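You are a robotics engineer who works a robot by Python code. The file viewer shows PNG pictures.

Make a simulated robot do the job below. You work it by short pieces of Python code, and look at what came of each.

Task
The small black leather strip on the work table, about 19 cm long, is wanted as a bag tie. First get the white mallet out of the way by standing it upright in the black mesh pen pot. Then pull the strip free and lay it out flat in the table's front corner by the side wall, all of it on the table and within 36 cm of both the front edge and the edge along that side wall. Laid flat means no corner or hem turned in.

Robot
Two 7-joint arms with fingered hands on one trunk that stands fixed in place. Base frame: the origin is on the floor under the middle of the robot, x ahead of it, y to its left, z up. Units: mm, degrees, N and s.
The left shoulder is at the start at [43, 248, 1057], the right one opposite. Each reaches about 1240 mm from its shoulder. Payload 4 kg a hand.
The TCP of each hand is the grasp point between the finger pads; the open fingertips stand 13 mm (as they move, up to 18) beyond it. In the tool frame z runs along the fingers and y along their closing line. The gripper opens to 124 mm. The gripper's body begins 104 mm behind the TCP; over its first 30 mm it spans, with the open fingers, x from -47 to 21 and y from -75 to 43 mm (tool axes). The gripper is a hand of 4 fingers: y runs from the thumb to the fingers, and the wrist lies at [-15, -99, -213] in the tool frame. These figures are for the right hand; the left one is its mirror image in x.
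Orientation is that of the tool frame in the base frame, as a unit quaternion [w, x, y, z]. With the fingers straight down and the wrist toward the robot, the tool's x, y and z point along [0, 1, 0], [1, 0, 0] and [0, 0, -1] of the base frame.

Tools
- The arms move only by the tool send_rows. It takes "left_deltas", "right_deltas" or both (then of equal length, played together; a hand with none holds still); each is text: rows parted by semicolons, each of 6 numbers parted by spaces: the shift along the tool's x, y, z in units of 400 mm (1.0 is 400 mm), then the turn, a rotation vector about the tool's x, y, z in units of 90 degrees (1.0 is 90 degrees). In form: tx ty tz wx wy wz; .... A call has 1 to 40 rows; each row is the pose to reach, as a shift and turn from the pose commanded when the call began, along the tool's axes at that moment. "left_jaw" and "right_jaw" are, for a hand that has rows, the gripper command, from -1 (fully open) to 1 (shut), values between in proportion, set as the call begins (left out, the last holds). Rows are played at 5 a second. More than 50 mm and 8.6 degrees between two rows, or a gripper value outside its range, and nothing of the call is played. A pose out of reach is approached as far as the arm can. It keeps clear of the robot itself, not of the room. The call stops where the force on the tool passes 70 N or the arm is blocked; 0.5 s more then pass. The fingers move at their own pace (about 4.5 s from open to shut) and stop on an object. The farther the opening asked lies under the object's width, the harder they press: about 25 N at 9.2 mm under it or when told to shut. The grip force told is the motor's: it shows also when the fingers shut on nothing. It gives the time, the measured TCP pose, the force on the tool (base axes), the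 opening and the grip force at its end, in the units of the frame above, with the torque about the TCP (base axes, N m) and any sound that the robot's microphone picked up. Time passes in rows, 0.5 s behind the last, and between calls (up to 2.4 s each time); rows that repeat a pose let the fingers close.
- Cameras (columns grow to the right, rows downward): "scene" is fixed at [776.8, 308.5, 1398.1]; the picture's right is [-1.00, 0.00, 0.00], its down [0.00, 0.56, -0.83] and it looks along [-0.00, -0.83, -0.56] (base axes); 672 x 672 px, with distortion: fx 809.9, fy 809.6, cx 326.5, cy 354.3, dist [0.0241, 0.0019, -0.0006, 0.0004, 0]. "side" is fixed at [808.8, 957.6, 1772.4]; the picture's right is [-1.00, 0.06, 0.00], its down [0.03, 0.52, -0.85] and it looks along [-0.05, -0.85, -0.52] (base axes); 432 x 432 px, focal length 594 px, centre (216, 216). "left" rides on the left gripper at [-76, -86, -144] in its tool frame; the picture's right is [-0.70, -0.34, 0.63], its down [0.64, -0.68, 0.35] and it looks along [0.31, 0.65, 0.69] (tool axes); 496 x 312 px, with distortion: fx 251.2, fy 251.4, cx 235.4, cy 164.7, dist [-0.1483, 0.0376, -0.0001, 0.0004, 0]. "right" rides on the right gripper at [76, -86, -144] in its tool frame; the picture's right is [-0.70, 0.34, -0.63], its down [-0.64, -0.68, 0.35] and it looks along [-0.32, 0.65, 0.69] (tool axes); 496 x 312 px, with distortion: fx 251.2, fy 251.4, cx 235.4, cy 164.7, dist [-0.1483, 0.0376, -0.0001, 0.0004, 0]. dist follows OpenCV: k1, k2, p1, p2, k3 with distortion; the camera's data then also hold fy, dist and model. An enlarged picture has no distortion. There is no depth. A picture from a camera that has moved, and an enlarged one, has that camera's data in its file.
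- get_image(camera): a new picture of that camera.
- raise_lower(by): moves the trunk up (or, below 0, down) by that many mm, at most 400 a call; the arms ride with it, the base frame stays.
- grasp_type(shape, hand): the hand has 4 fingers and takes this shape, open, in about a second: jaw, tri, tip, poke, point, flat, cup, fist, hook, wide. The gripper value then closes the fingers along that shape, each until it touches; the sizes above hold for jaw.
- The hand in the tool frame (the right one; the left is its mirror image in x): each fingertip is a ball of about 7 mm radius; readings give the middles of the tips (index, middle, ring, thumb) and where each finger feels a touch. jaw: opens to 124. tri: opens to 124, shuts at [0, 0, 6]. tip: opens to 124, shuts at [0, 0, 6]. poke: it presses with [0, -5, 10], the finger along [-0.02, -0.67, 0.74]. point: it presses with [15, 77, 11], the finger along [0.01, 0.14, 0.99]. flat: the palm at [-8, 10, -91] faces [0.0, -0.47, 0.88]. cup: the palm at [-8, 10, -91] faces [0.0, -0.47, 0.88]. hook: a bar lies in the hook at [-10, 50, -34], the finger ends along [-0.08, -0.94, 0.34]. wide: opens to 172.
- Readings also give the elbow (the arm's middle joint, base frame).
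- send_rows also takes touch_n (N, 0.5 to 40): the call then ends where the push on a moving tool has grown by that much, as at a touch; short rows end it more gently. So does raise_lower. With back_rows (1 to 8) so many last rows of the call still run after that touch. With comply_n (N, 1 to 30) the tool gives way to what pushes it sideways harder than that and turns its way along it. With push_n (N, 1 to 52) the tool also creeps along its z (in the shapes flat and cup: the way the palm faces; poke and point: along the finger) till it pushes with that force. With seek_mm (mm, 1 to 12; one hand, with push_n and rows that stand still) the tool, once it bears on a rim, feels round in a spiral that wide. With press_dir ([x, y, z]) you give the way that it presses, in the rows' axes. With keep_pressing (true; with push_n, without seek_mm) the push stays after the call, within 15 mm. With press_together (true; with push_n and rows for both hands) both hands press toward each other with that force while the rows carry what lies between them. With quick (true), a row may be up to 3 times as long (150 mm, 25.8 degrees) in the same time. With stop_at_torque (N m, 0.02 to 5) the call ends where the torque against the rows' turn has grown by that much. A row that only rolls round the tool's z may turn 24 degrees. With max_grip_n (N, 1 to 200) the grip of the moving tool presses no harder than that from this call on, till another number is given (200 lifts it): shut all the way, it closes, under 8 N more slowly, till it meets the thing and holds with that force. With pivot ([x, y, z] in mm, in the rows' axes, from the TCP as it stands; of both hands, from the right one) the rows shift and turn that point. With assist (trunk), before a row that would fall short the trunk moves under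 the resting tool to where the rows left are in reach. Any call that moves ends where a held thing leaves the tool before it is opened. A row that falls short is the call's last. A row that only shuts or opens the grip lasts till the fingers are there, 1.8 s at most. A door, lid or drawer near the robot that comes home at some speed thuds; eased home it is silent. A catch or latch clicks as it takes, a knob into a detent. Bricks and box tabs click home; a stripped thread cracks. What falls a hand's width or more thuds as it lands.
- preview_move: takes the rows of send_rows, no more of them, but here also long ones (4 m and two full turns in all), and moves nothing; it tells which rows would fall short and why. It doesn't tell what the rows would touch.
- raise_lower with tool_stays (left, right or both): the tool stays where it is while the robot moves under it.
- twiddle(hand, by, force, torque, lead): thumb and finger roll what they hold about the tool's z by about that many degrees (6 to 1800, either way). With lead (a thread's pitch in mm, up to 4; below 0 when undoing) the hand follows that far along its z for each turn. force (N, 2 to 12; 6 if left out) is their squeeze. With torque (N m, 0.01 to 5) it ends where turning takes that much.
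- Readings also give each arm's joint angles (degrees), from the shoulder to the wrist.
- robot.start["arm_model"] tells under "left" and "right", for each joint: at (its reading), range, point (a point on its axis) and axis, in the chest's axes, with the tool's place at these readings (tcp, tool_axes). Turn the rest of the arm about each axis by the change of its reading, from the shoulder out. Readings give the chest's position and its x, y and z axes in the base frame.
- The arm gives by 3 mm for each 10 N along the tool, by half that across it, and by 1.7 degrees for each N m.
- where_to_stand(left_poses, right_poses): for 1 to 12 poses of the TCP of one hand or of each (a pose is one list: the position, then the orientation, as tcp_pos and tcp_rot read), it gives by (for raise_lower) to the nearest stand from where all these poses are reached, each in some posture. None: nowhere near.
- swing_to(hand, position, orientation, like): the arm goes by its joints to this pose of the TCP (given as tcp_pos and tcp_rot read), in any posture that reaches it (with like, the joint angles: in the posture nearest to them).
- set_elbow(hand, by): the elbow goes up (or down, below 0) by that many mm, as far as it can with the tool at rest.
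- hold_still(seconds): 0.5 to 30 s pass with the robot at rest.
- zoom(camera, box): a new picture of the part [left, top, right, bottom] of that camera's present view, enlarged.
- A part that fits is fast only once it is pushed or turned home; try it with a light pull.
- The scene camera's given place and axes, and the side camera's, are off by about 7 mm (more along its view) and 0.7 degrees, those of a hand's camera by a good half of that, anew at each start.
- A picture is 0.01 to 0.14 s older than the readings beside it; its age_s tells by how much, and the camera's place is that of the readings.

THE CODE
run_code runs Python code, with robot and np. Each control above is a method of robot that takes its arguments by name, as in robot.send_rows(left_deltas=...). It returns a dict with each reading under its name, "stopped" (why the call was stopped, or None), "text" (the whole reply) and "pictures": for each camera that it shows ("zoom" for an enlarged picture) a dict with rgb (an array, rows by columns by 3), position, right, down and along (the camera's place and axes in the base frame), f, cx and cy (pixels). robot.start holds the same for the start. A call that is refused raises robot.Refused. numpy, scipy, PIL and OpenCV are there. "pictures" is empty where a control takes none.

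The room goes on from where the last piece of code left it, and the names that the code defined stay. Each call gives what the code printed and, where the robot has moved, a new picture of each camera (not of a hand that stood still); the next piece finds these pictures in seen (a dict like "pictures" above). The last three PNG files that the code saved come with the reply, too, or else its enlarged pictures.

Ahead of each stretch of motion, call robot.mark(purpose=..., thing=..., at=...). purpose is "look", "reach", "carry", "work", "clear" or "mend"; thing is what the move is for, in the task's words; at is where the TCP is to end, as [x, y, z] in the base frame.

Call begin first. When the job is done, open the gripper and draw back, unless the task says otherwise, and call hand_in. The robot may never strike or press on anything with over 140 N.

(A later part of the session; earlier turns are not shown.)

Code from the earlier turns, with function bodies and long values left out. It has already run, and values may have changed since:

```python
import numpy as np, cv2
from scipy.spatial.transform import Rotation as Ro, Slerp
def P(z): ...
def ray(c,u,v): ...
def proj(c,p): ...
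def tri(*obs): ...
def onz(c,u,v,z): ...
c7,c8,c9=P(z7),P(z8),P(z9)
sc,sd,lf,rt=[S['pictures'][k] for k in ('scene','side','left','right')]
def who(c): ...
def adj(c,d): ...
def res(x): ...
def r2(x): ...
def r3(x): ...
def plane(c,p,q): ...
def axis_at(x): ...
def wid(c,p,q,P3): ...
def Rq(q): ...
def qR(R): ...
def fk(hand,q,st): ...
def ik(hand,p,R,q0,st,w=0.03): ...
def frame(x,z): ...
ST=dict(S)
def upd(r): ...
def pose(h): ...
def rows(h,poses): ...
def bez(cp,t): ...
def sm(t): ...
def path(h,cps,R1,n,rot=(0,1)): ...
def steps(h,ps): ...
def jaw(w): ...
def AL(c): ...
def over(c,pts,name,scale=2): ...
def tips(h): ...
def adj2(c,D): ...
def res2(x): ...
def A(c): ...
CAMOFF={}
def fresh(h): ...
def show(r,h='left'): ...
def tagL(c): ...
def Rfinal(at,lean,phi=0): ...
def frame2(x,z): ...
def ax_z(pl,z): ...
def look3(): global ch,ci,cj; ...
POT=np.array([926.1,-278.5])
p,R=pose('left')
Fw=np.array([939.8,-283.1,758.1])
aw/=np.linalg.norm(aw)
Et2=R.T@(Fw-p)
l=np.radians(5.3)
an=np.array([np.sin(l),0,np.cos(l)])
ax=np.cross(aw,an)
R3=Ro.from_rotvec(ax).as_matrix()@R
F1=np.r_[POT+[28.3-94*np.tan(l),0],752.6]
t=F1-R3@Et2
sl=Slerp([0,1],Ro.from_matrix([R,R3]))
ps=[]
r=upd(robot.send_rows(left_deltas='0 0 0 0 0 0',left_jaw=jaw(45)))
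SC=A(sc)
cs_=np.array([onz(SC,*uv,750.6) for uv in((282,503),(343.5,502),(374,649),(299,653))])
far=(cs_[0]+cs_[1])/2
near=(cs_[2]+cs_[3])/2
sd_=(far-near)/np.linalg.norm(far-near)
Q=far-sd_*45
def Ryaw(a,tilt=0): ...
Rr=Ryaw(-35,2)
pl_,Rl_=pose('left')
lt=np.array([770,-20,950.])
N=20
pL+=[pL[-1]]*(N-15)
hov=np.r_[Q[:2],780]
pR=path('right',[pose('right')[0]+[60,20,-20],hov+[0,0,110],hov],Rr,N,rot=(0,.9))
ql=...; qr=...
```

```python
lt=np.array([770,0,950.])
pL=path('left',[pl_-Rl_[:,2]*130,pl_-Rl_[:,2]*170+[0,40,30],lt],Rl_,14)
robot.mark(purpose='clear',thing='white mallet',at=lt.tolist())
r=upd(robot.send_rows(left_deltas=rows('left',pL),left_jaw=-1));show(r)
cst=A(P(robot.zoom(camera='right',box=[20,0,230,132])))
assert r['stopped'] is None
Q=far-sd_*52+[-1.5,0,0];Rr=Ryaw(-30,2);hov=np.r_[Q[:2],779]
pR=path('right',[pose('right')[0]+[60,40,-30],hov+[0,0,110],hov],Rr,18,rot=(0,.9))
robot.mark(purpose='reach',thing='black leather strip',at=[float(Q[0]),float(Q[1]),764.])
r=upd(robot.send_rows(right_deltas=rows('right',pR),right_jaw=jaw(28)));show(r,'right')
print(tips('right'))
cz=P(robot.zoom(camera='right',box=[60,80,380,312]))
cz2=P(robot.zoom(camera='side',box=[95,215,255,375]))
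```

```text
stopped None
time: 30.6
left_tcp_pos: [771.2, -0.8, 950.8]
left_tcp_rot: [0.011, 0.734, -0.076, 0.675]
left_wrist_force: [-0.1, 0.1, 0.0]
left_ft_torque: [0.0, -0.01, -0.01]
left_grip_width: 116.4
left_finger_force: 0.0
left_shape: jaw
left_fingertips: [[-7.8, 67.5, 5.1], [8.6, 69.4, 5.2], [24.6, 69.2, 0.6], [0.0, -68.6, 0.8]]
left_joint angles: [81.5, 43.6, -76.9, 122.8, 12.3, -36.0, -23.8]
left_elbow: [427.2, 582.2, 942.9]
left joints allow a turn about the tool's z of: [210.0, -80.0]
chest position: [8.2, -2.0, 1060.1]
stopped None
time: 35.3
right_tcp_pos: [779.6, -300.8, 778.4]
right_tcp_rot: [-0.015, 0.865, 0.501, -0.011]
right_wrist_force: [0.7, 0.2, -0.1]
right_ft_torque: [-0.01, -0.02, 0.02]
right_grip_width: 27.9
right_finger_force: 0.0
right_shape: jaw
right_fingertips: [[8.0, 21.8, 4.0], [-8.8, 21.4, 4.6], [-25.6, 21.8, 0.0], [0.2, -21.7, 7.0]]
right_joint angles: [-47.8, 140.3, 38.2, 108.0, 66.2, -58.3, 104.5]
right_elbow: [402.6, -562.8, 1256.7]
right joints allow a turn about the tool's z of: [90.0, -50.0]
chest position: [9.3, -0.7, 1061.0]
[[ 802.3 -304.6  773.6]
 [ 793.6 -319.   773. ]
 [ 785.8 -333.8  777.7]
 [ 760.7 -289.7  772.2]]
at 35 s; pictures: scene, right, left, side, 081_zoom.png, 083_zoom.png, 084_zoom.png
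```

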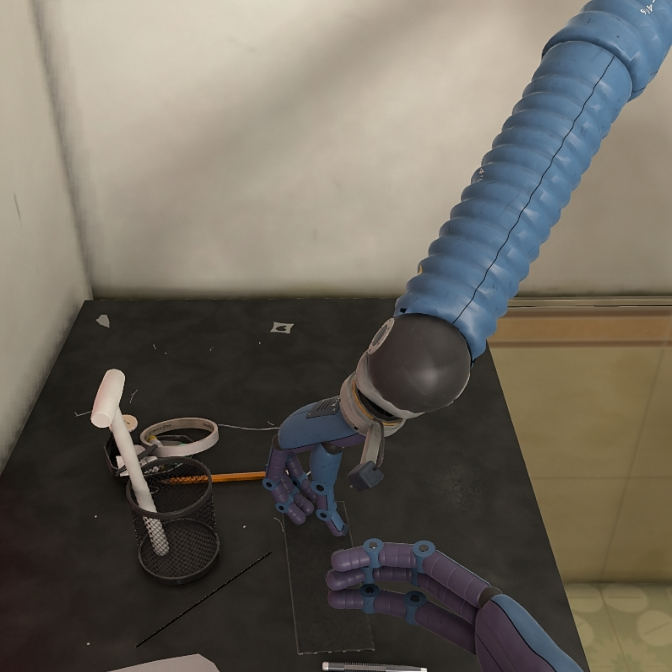

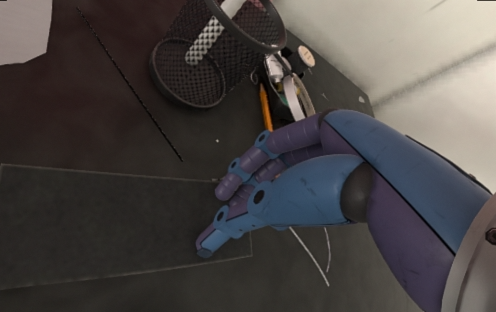

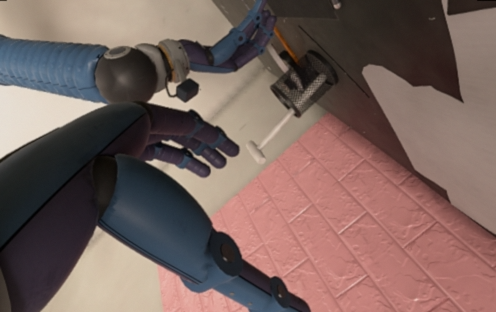

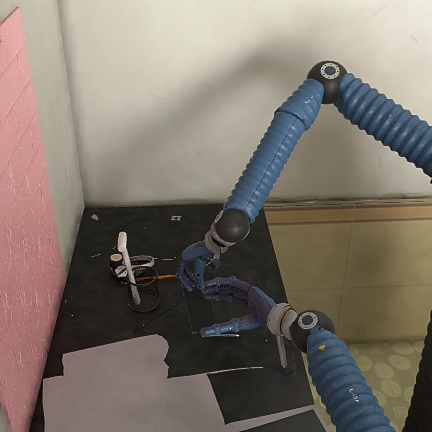

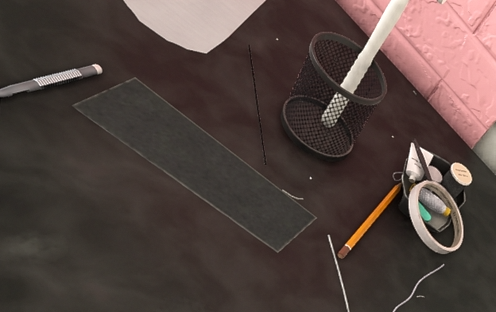

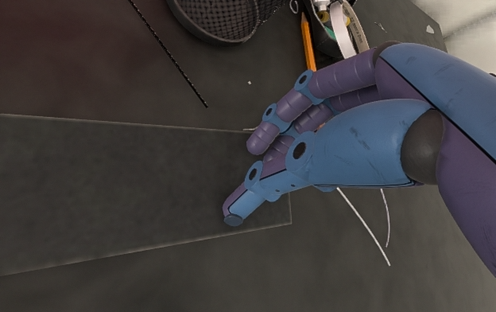

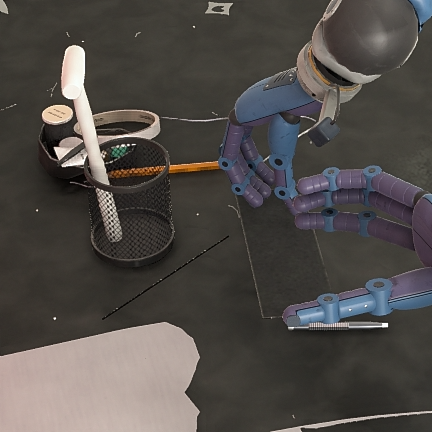

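```python
cw=A(P(robot.zoom(camera='side',box=[252,190,432,370])))
print('wall foot',onz(A(sd),385,343,0),onz(A(sd),340,346,0), onz(A(c8),197,232,0),onz(A(c8),160,300,0))
p,R=pose('right');p0=np.r_[p[:2],763]
def pull(p0,R0,n=20):
    return [(p0+bez([[0,0,0],[-135,-55,0],[-125,-130,0],[-120,-355,0]],sm(i/n)),Ro.from_rotvec([0,0,np.radians(-7)*sm(i/n)]).as_matrix()@R0) for i in range(1,n+1)]
qr=np.array(ST['right_joint angles'])
for b,Rb in pull(p0,R):
    qr,e=ik('right',b,Rb,qr,ST);cn=b+(cs_-p0)@(Rb@R.T).T
    print(b,qr,fk('right',qr,ST)[2][3].round(),cn[0,:2],cn[2,:2])
print(robot.preview_move(right_deltas=rows('right',pull(p0,R)))['text'])
```

```text
wall foot [ -19.7 -865.8    0. ] [ 175.2 -860.4   -0. ] [ 661.1 -859.1    0. ] [ 501.7 -861.7   -0. ]
[ 776.7 -302.   763. ] [-49.8 140.4  37.7 107.4  64.6 -57.3 105.5] [ 414. -558. 1247.] [ 820.5 -350.8] [ 728.8 -163.6]
[ 768.6 -305.5  763. ] [-49.3 139.6  37.4 108.5  64.1 -57.6 106. ] [ 409. -564. 1248.] [ 812.3 -354.3] [ 721.1 -166.9]
[ 756.6 -311.1  763. ] [-48.6 138.5  36.9 110.3  63.2 -58.1 106.8] [ 401. -572. 1249.] [ 800.  -360.1] [ 709.6 -172.4]
[ 742.  -318.8  763. ] [-47.7 137.   36.1 112.3  62.2 -58.7 107.6] [ 391. -582. 1250.] [ 785.2 -368. ] [ 695.8 -179.8]
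[ 726.4 -328.5  763. ] [-46.7 135.3  35.3 114.4  61.1 -59.3 108.2] [ 379. -595. 1249.] [ 769.3 -378.1] [ 681.  -189.3]
[ 710.9 -340.5  763. ] [-45.6 133.3  34.2 116.4  60.1 -59.9 108.5] [ 365. -608. 1248.] [ 753.4 -390.4] [ 666.6 -201. ]
[ 696.7 -355.   763. ] [-44.3 131.1  33.1 118.1  59.  -60.4 108.5] [ 349. -622. 1246.] [ 738.8 -405.2] [ 653.5 -215. ]
[ 684.4 -372.   763. ] [-43.  128.8  31.7 119.4  58.1 -60.7 107.9] [ 332. -637. 1243.] [ 726.1 -422.5] [ 642.4 -231.7]
[ 674.5 -391.8  763. ] [-41.6 126.3  30.3 120.2  57.3 -60.8 106.8] [ 314. -652. 1238.] [ 715.7 -442.7] [ 633.8 -251.1]
[ 667.1 -414.6  763. ] [-40.  123.6  28.7 120.5  56.7 -60.7 105. ] [ 294. -667. 1232.] [ 707.9 -465.9] [ 627.6 -273.5]
[ 662.  -440.1  763. ] [-38.3 120.9  27.  120.3  56.2 -60.4 102.6] [ 273. -682. 1225.] [ 702.4 -491.8] [ 623.9 -298.7]
[ 659.  -468.3  763. ] [-36.5 118.   25.3 119.5  56.  -59.9  99.7] [ 252. -696. 1216.] [ 698.8 -520.3] [ 622.1 -326.6]
[ 657.5 -498.4  763. ] [-34.6 115.2  23.6 118.2  56.1 -59.2  96.3] [ 231. -708. 1205.] [ 696.9 -550.8] [ 621.8 -356.4]
[ 657.2 -529.7  763. ] [-32.7 112.5  22.  116.5  56.3 -58.5  92.5] [ 210. -719. 1194.] [ 696.1 -582.4] [ 622.6 -387.4]
[ 657.5 -560.8  763. ] [-30.8 109.9  20.5 114.5  56.8 -57.8  88.6] [ 192. -728. 1182.] [ 696.1 -613.8] [ 624.  -418.2]
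[ 658.  -590.3  763. ] [-29.1 107.7  19.3 112.4  57.4 -57.2  84.8] [ 176. -736. 1171.] [ 696.3 -643.5] [ 625.4 -447.5]
[ 658.7 -616.4  763. ] [-27.7 105.8  18.4 110.4  58.  -56.6  81.4] [ 163. -741. 1161.] [ 696.6 -669.8] [ 626.8 -473.5]
[ 659.2 -637.2  763. ] [-26.6 104.4  17.8 108.7  58.6 -56.1  78.7] [ 154. -745. 1153.] [ 696.9 -690.8] [ 627.9 -494.2]
[ 659.5 -650.9  763. ] [-26.  103.6  17.4 107.6  59.  -55.8  76.9] [ 149. -747. 1148.] [ 697.1 -704.6] [ 628.6 -507.8]
[ 659.6 -655.8  763. ] [-25.7 103.3  17.3 107.1  59.2 -55.7  76.2] [ 147. -748. 1146.] [ 697.2 -709.5] [ 628.8 -512.6]
every row is in reach
right fingertips at the last pose, as now bent (base frame): [[680.0, -659.0, 759.0], [670.0, -673.0, 758.0], [661.0, -687.0, 763.0], [641.0, -640.0, 758.0]]
at 38 s; pictures: scene, side, 086_zoom.png
```

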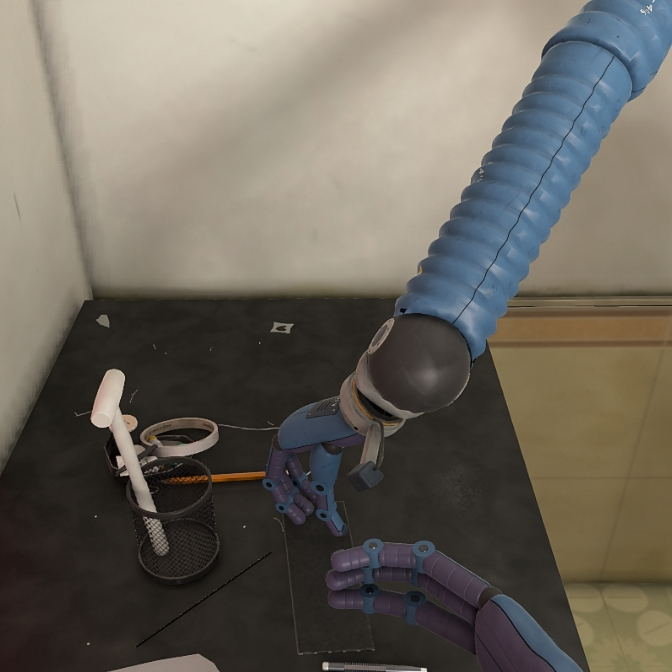

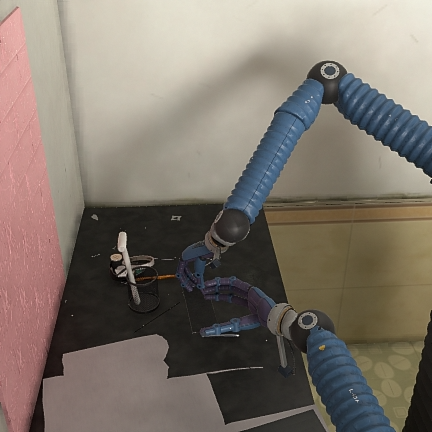

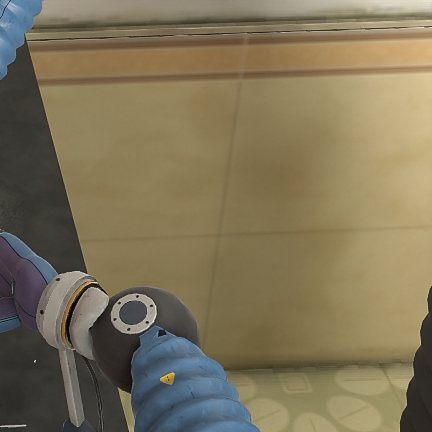

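```python
p,R=pose('right');t=np.r_[p[:2]+[2,0],759.5];Rr=Ryaw(-30,3)
sl=Slerp([0,1],Ro.from_matrix([R,Rr]))
ps=[(p+(t-p)*k,sl(min(1,2*k)).as_matrix()) for k in(.2,.42,.58,.68,.76,.82,.88,.94,1)]
robot.mark(purpose='reach',thing='black leather strip',at=[float(t[0]),float(t[1]),763.])
r=upd(robot.send_rows(right_deltas=rows('right',ps),touch_n=2.5));show(r,'right');print(tips('right'))
cz=P(robot.zoom(camera='right',box=[60,80,380,312]))
cz2=P(robot.zoom(camera='scene',box=[255,470,385,600]))
```

```text
stopped stopped in row 8 (right hand): the force on the tool changed by as much as was asked; the commanded pose now lies on the row's line, as far along as the tool got
time: 39.9
right_tcp_pos: [781.6, -298.9, 764.3]
right_tcp_rot: [-0.023, 0.867, 0.498, -0.012]
right_wrist_force: [0.2, 0.2, 1.1]
right_ft_torque: [0.01, -0.01, -0.01]
right_grip_width: 28.0
right_finger_force: 0.0
right_shape: jaw
right_fingertips: [[8.0, 21.8, 4.0], [-8.8, 21.4, 4.6], [-25.6, 21.8, 0.0], [0.2, -21.7, 7.0]]
right_joint angles: [-49.2, 140.7, 38.2, 107.2, 66.2, -57.6, 105.2]
right_elbow: [413.0, -560.6, 1248.7]
right joints allow a turn about the tool's z of: [90.0, -50.0]
chest position: [9.3, -0.7, 1060.9]
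stopped in row 8 (right hand): the force on the tool changed by as much as was asked; the commanded pose now lies on the row's line, as far along as the tool got
[[ 804.3 -302.8  759.2]
 [ 795.4 -317.1  758.6]
 [ 787.5 -332.   763.1]
 [ 762.7 -287.6  758.4]]
at 40 s; pictures: scene, right, side, 090_zoom.png, 091_zoom.png
```

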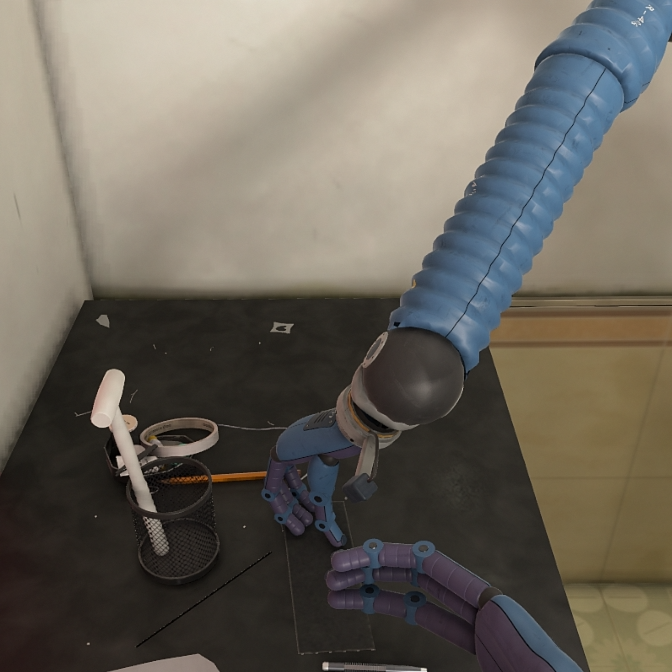

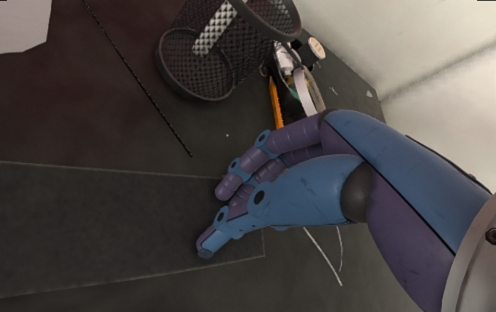

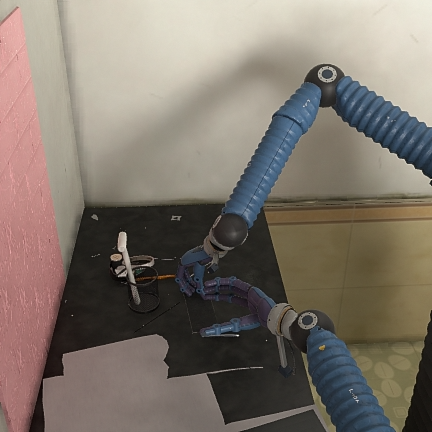

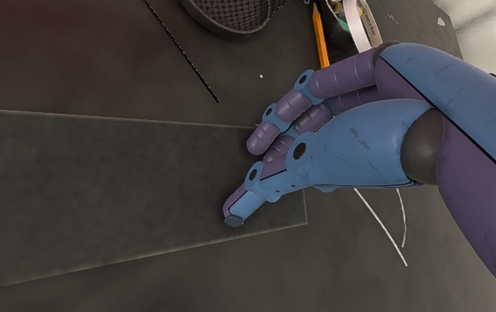

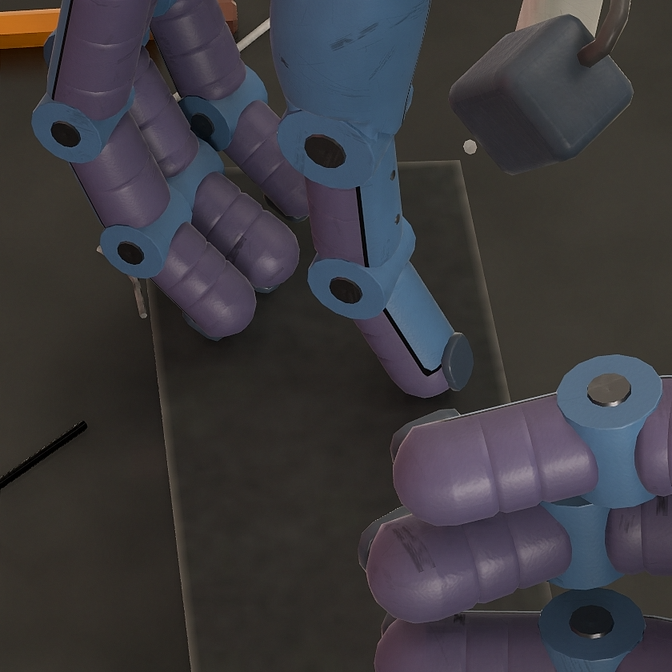

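```python
p,R=pose('right');t=p+[-105,-85,0]
ps=path('right',[p+[-65,-32,0],t],Ro.from_rotvec([0,0,np.radians(-3)]).as_matrix()@R,12)
robot.mark(purpose='work',thing='black leather strip',at=t.tolist())
r=upd(robot.send_rows(right_deltas=rows('right',ps),push_n=3));show(r,'right');print(tips('right'))
cz=P(robot.zoom(camera='right',box=[60,80,380,312]))
cz2=P(robot.zoom(camera='side',box=[150,225,290,365]))
```

```text
stopped None
time: 42.8
right_tcp_pos: [675.7, -384.9, 764.6]
right_tcp_rot: [-0.024, 0.878, 0.477, -0.01]
right_wrist_force: [0.5, -0.4, 2.9]
right_ft_torque: [0.07, 0.02, -0.04]
right_grip_width: 28.5
right_finger_force: 0.1
right_shape: jaw
right_fingertips: [[8.0, 21.8, 4.0], [-8.8, 21.4, 4.6], [-25.6, 21.8, 0.0], [0.2, -21.7, 7.0]]
right_joint angles: [-40.8, 127.0, 30.6, 120.7, 58.6, -60.9, 107.2]
right_elbow: [313.1, -651.5, 1241.8]
right joints allow a turn about the tool's z of: [100.0, -50.0]
chest position: [8.5, -0.4, 1059.9]
[[ 698.2 -389.9  759.5]
 [ 688.7 -403.8  758.9]
 [ 680.  -418.2  763.3]
 [ 657.3 -372.7  758.7]]
at 43 s; pictures: scene, right, side, 094_zoom.png, 095_zoom.png
```

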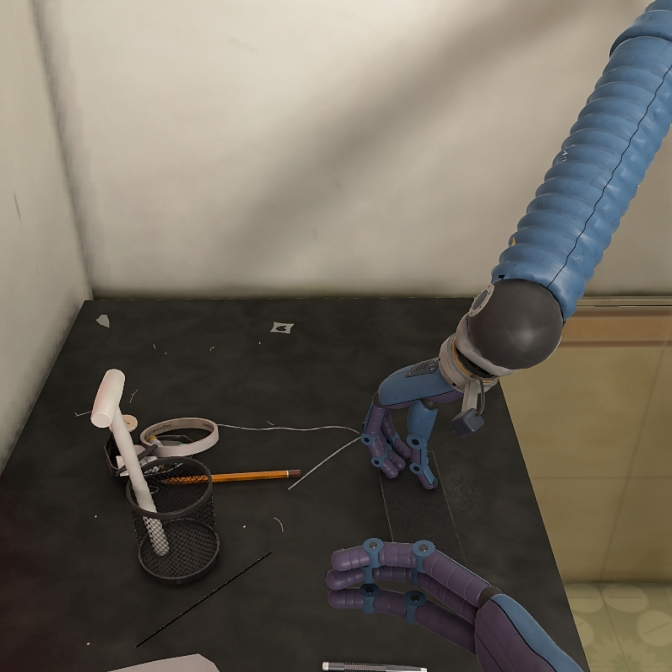

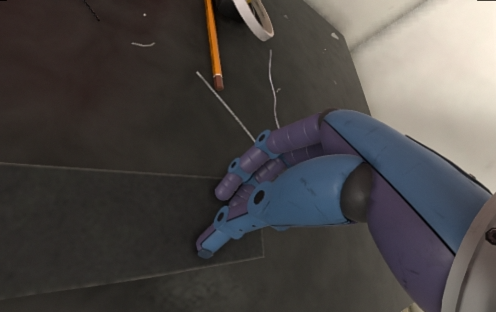

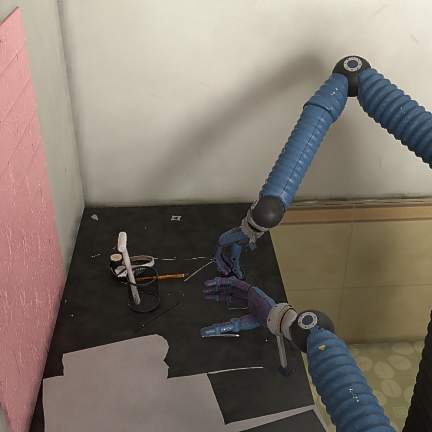

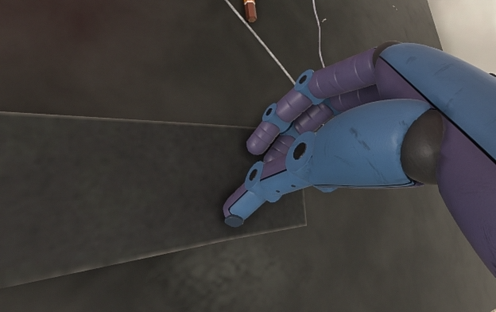

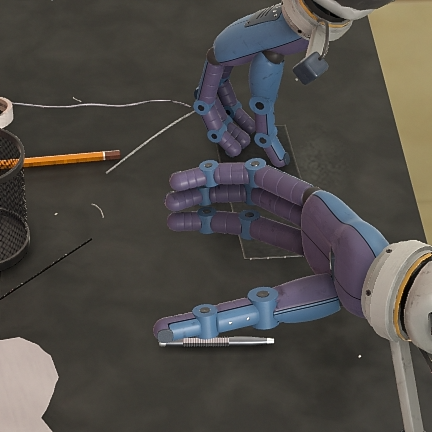

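```python
p,R=pose('right');t=np.array([655,-665,p[2]])
ps=path('right',[p+[-22,-30,0],t+[0,130,0],t],Ro.from_rotvec([0,0,np.radians(-4)]).as_matrix()@R,18)
robot.mark(purpose='carry',thing='black leather strip',at=t.tolist())
r=upd(robot.send_rows(right_deltas=rows('right',ps),push_n=3));show(r,'right');print(tips('right'))
cz=P(robot.zoom(camera='right',box=[0,80,380,312]))
cz2=P(robot.zoom(camera='scene',box=[350,280,530,460]))
```

```text
stopped None
time: 47.0
right_tcp_pos: [656.6, -663.6, 764.2]
right_tcp_rot: [-0.023, 0.895, 0.445, -0.008]
right_wrist_force: [0.1, 0.3, 4.2]
right_ft_torque: [0.02, -0.02, 0.02]
right_grip_width: 28.6
right_finger_force: 0.0
right_shape: jaw
right_fingertips: [[8.4, 22.0, 4.7], [-8.8, 21.4, 4.6], [-25.6, 21.8, 0.0], [-0.4, -22.1, 7.1]]
right_joint angles: [-21.6, 102.0, 14.9, 107.6, 60.3, -56.9, 74.4]
right_elbow: [131.5, -753.2, 1137.8]
right joints allow a turn about the tool's z of: [150.0, -210.0]
chest position: [7.9, -3.6, 1060.4]
[[ 679.  -670.   758.5]
 [ 668.2 -683.4  758.5]
 [ 658.5 -697.1  763. ]
 [ 638.5 -650.4  758.2]]
at 47 s; pictures: scene, right, side, 098_zoom.png, 099_zoom.png
```

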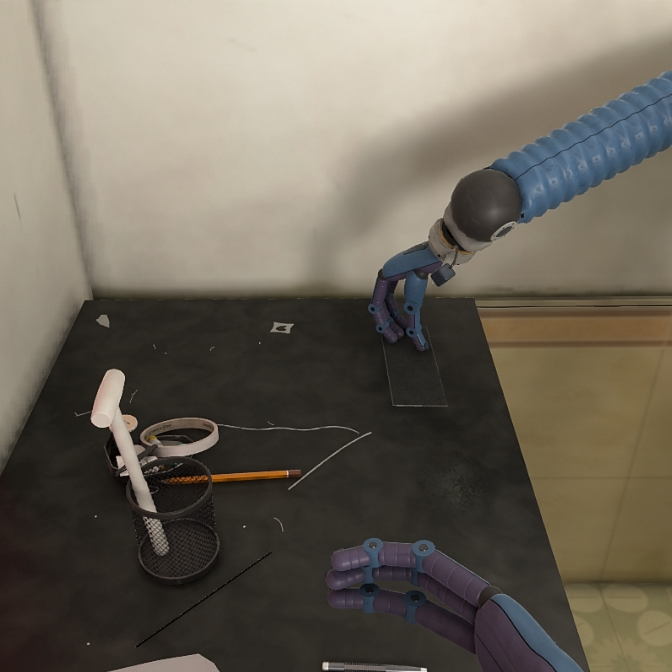

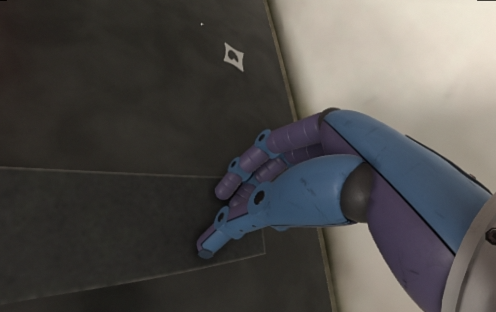

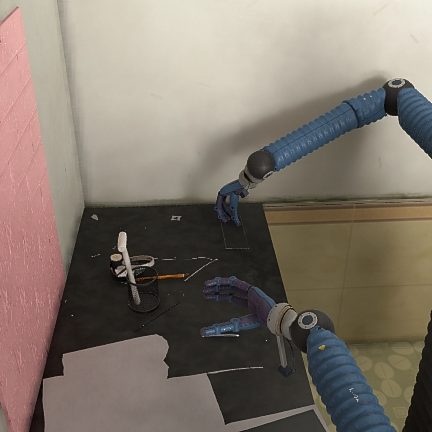

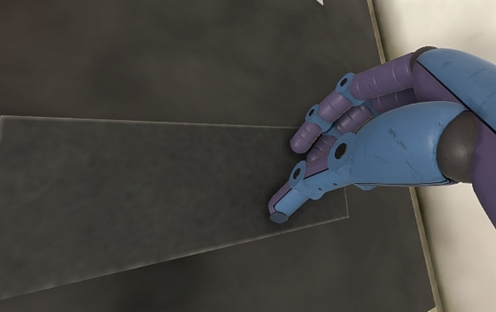

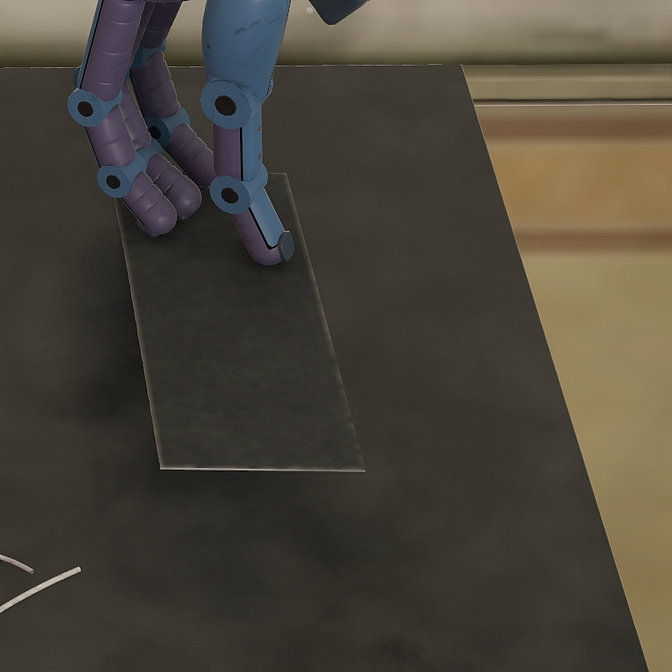

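```python
p,R=pose('right');t=np.array([590,-560,980.])
cps=[p,p+[0,0,130],t]
ps=[(bez(cps,np.sin(np.pi/2*i/14)**1.3),R) for i in range(1,15)]
robot.mark(purpose='clear',thing='black leather strip',at=t.tolist())
r=upd(robot.send_rows(right_deltas=rows('right',ps),right_jaw=-1));show(r,'right')
cz2=A(P(robot.zoom(camera='scene',box=[350,280,530,460])))
cz3=A(P(robot.zoom(camera='scene',box=[40,360,280,600])))
cz4=A(P(robot.zoom(camera='side',box=[70,190,290,370])))
```

```text
stopped None
time: 50.2
right_tcp_pos: [589.3, -562.3, 980.9]
right_tcp_rot: [-0.021, 0.895, 0.446, -0.009]
right_wrist_force: [0.7, 0.0, 1.0]
right_ft_torque: [-0.03, -0.02, -0.02]
right_grip_width: 116.7
right_finger_force: 0.1
right_shape: jaw
right_fingertips: [[8.3, 69.9, 4.8], [-9.4, 69.2, 5.1], [-26.0, 69.0, 0.4], [0.2, -69.1, 1.4]]
right_joint angles: [1.9, 100.0, 19.5, 121.4, 72.1, -83.6, 72.0]
right_elbow: [87.3, -758.7, 1149.9]
right joints allow a turn about the tool's z of: [130.0, -230.0]
chest position: [7.7, -3.6, 1060.4]
at 50 s; pictures: scene, right, side, 102_zoom.png, 103_zoom.png, 104_zoom.png
```

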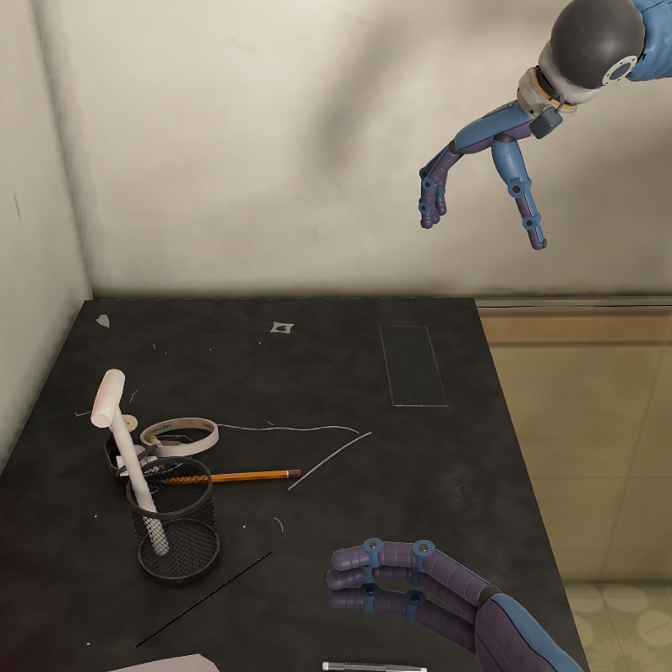

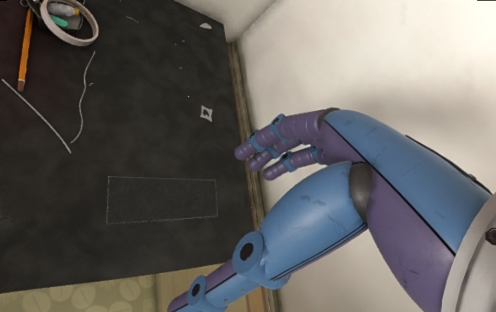

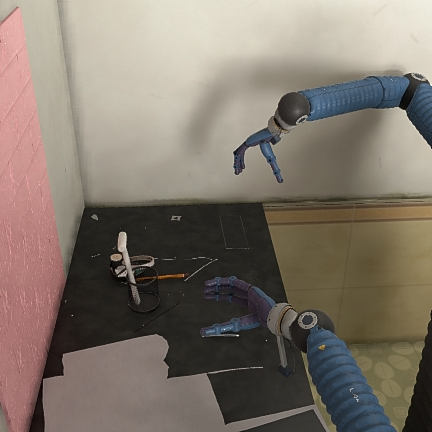

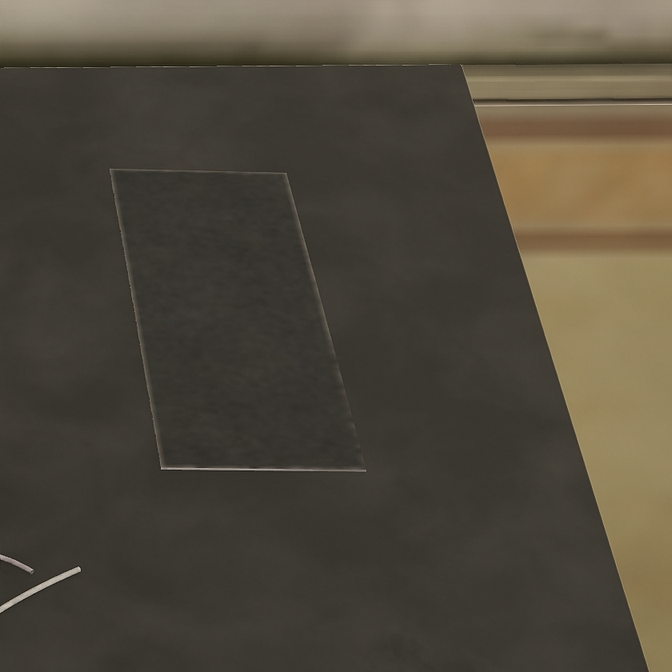

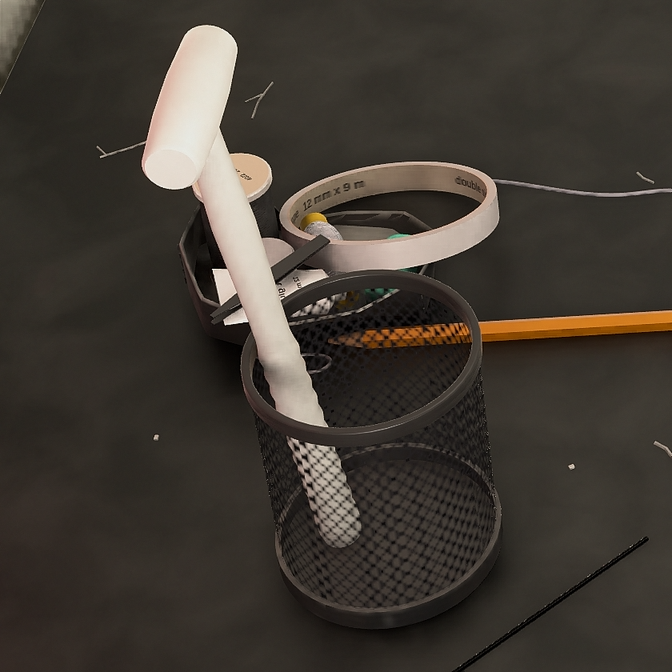

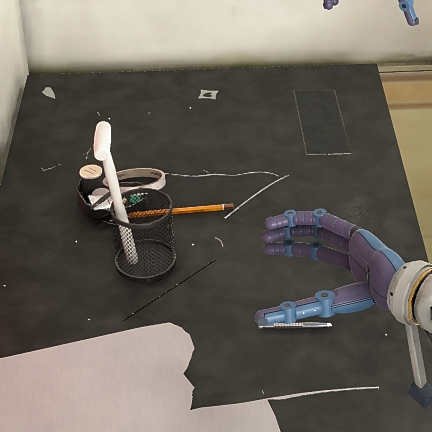

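```python
K=onz(cz2,462,65,750.3);cn=np.array([onz(cz2,*uv,750.8) for uv in((110,169),(287,173),(366,471),(161,468))])
print(K,onz(cz2,649,670,750.3));print((cn-K)[:,:2]);print(np.linalg.norm(cn-np.roll(cn,1,0),axis=1))
```

```text
[ 542.1 -796.9  750.3] [ 541.4 -419.1  750.3]
[[152.2  80.7]
 [ 82.4  84.4]
 [ 75.6 275.7]
 [145.9 273.4]]
[192.8  69.9 191.4  70.3]
at 50 s; pictures: none, as the robot has not moved
```

Request:
hand_in()

```text
Handed in.
```

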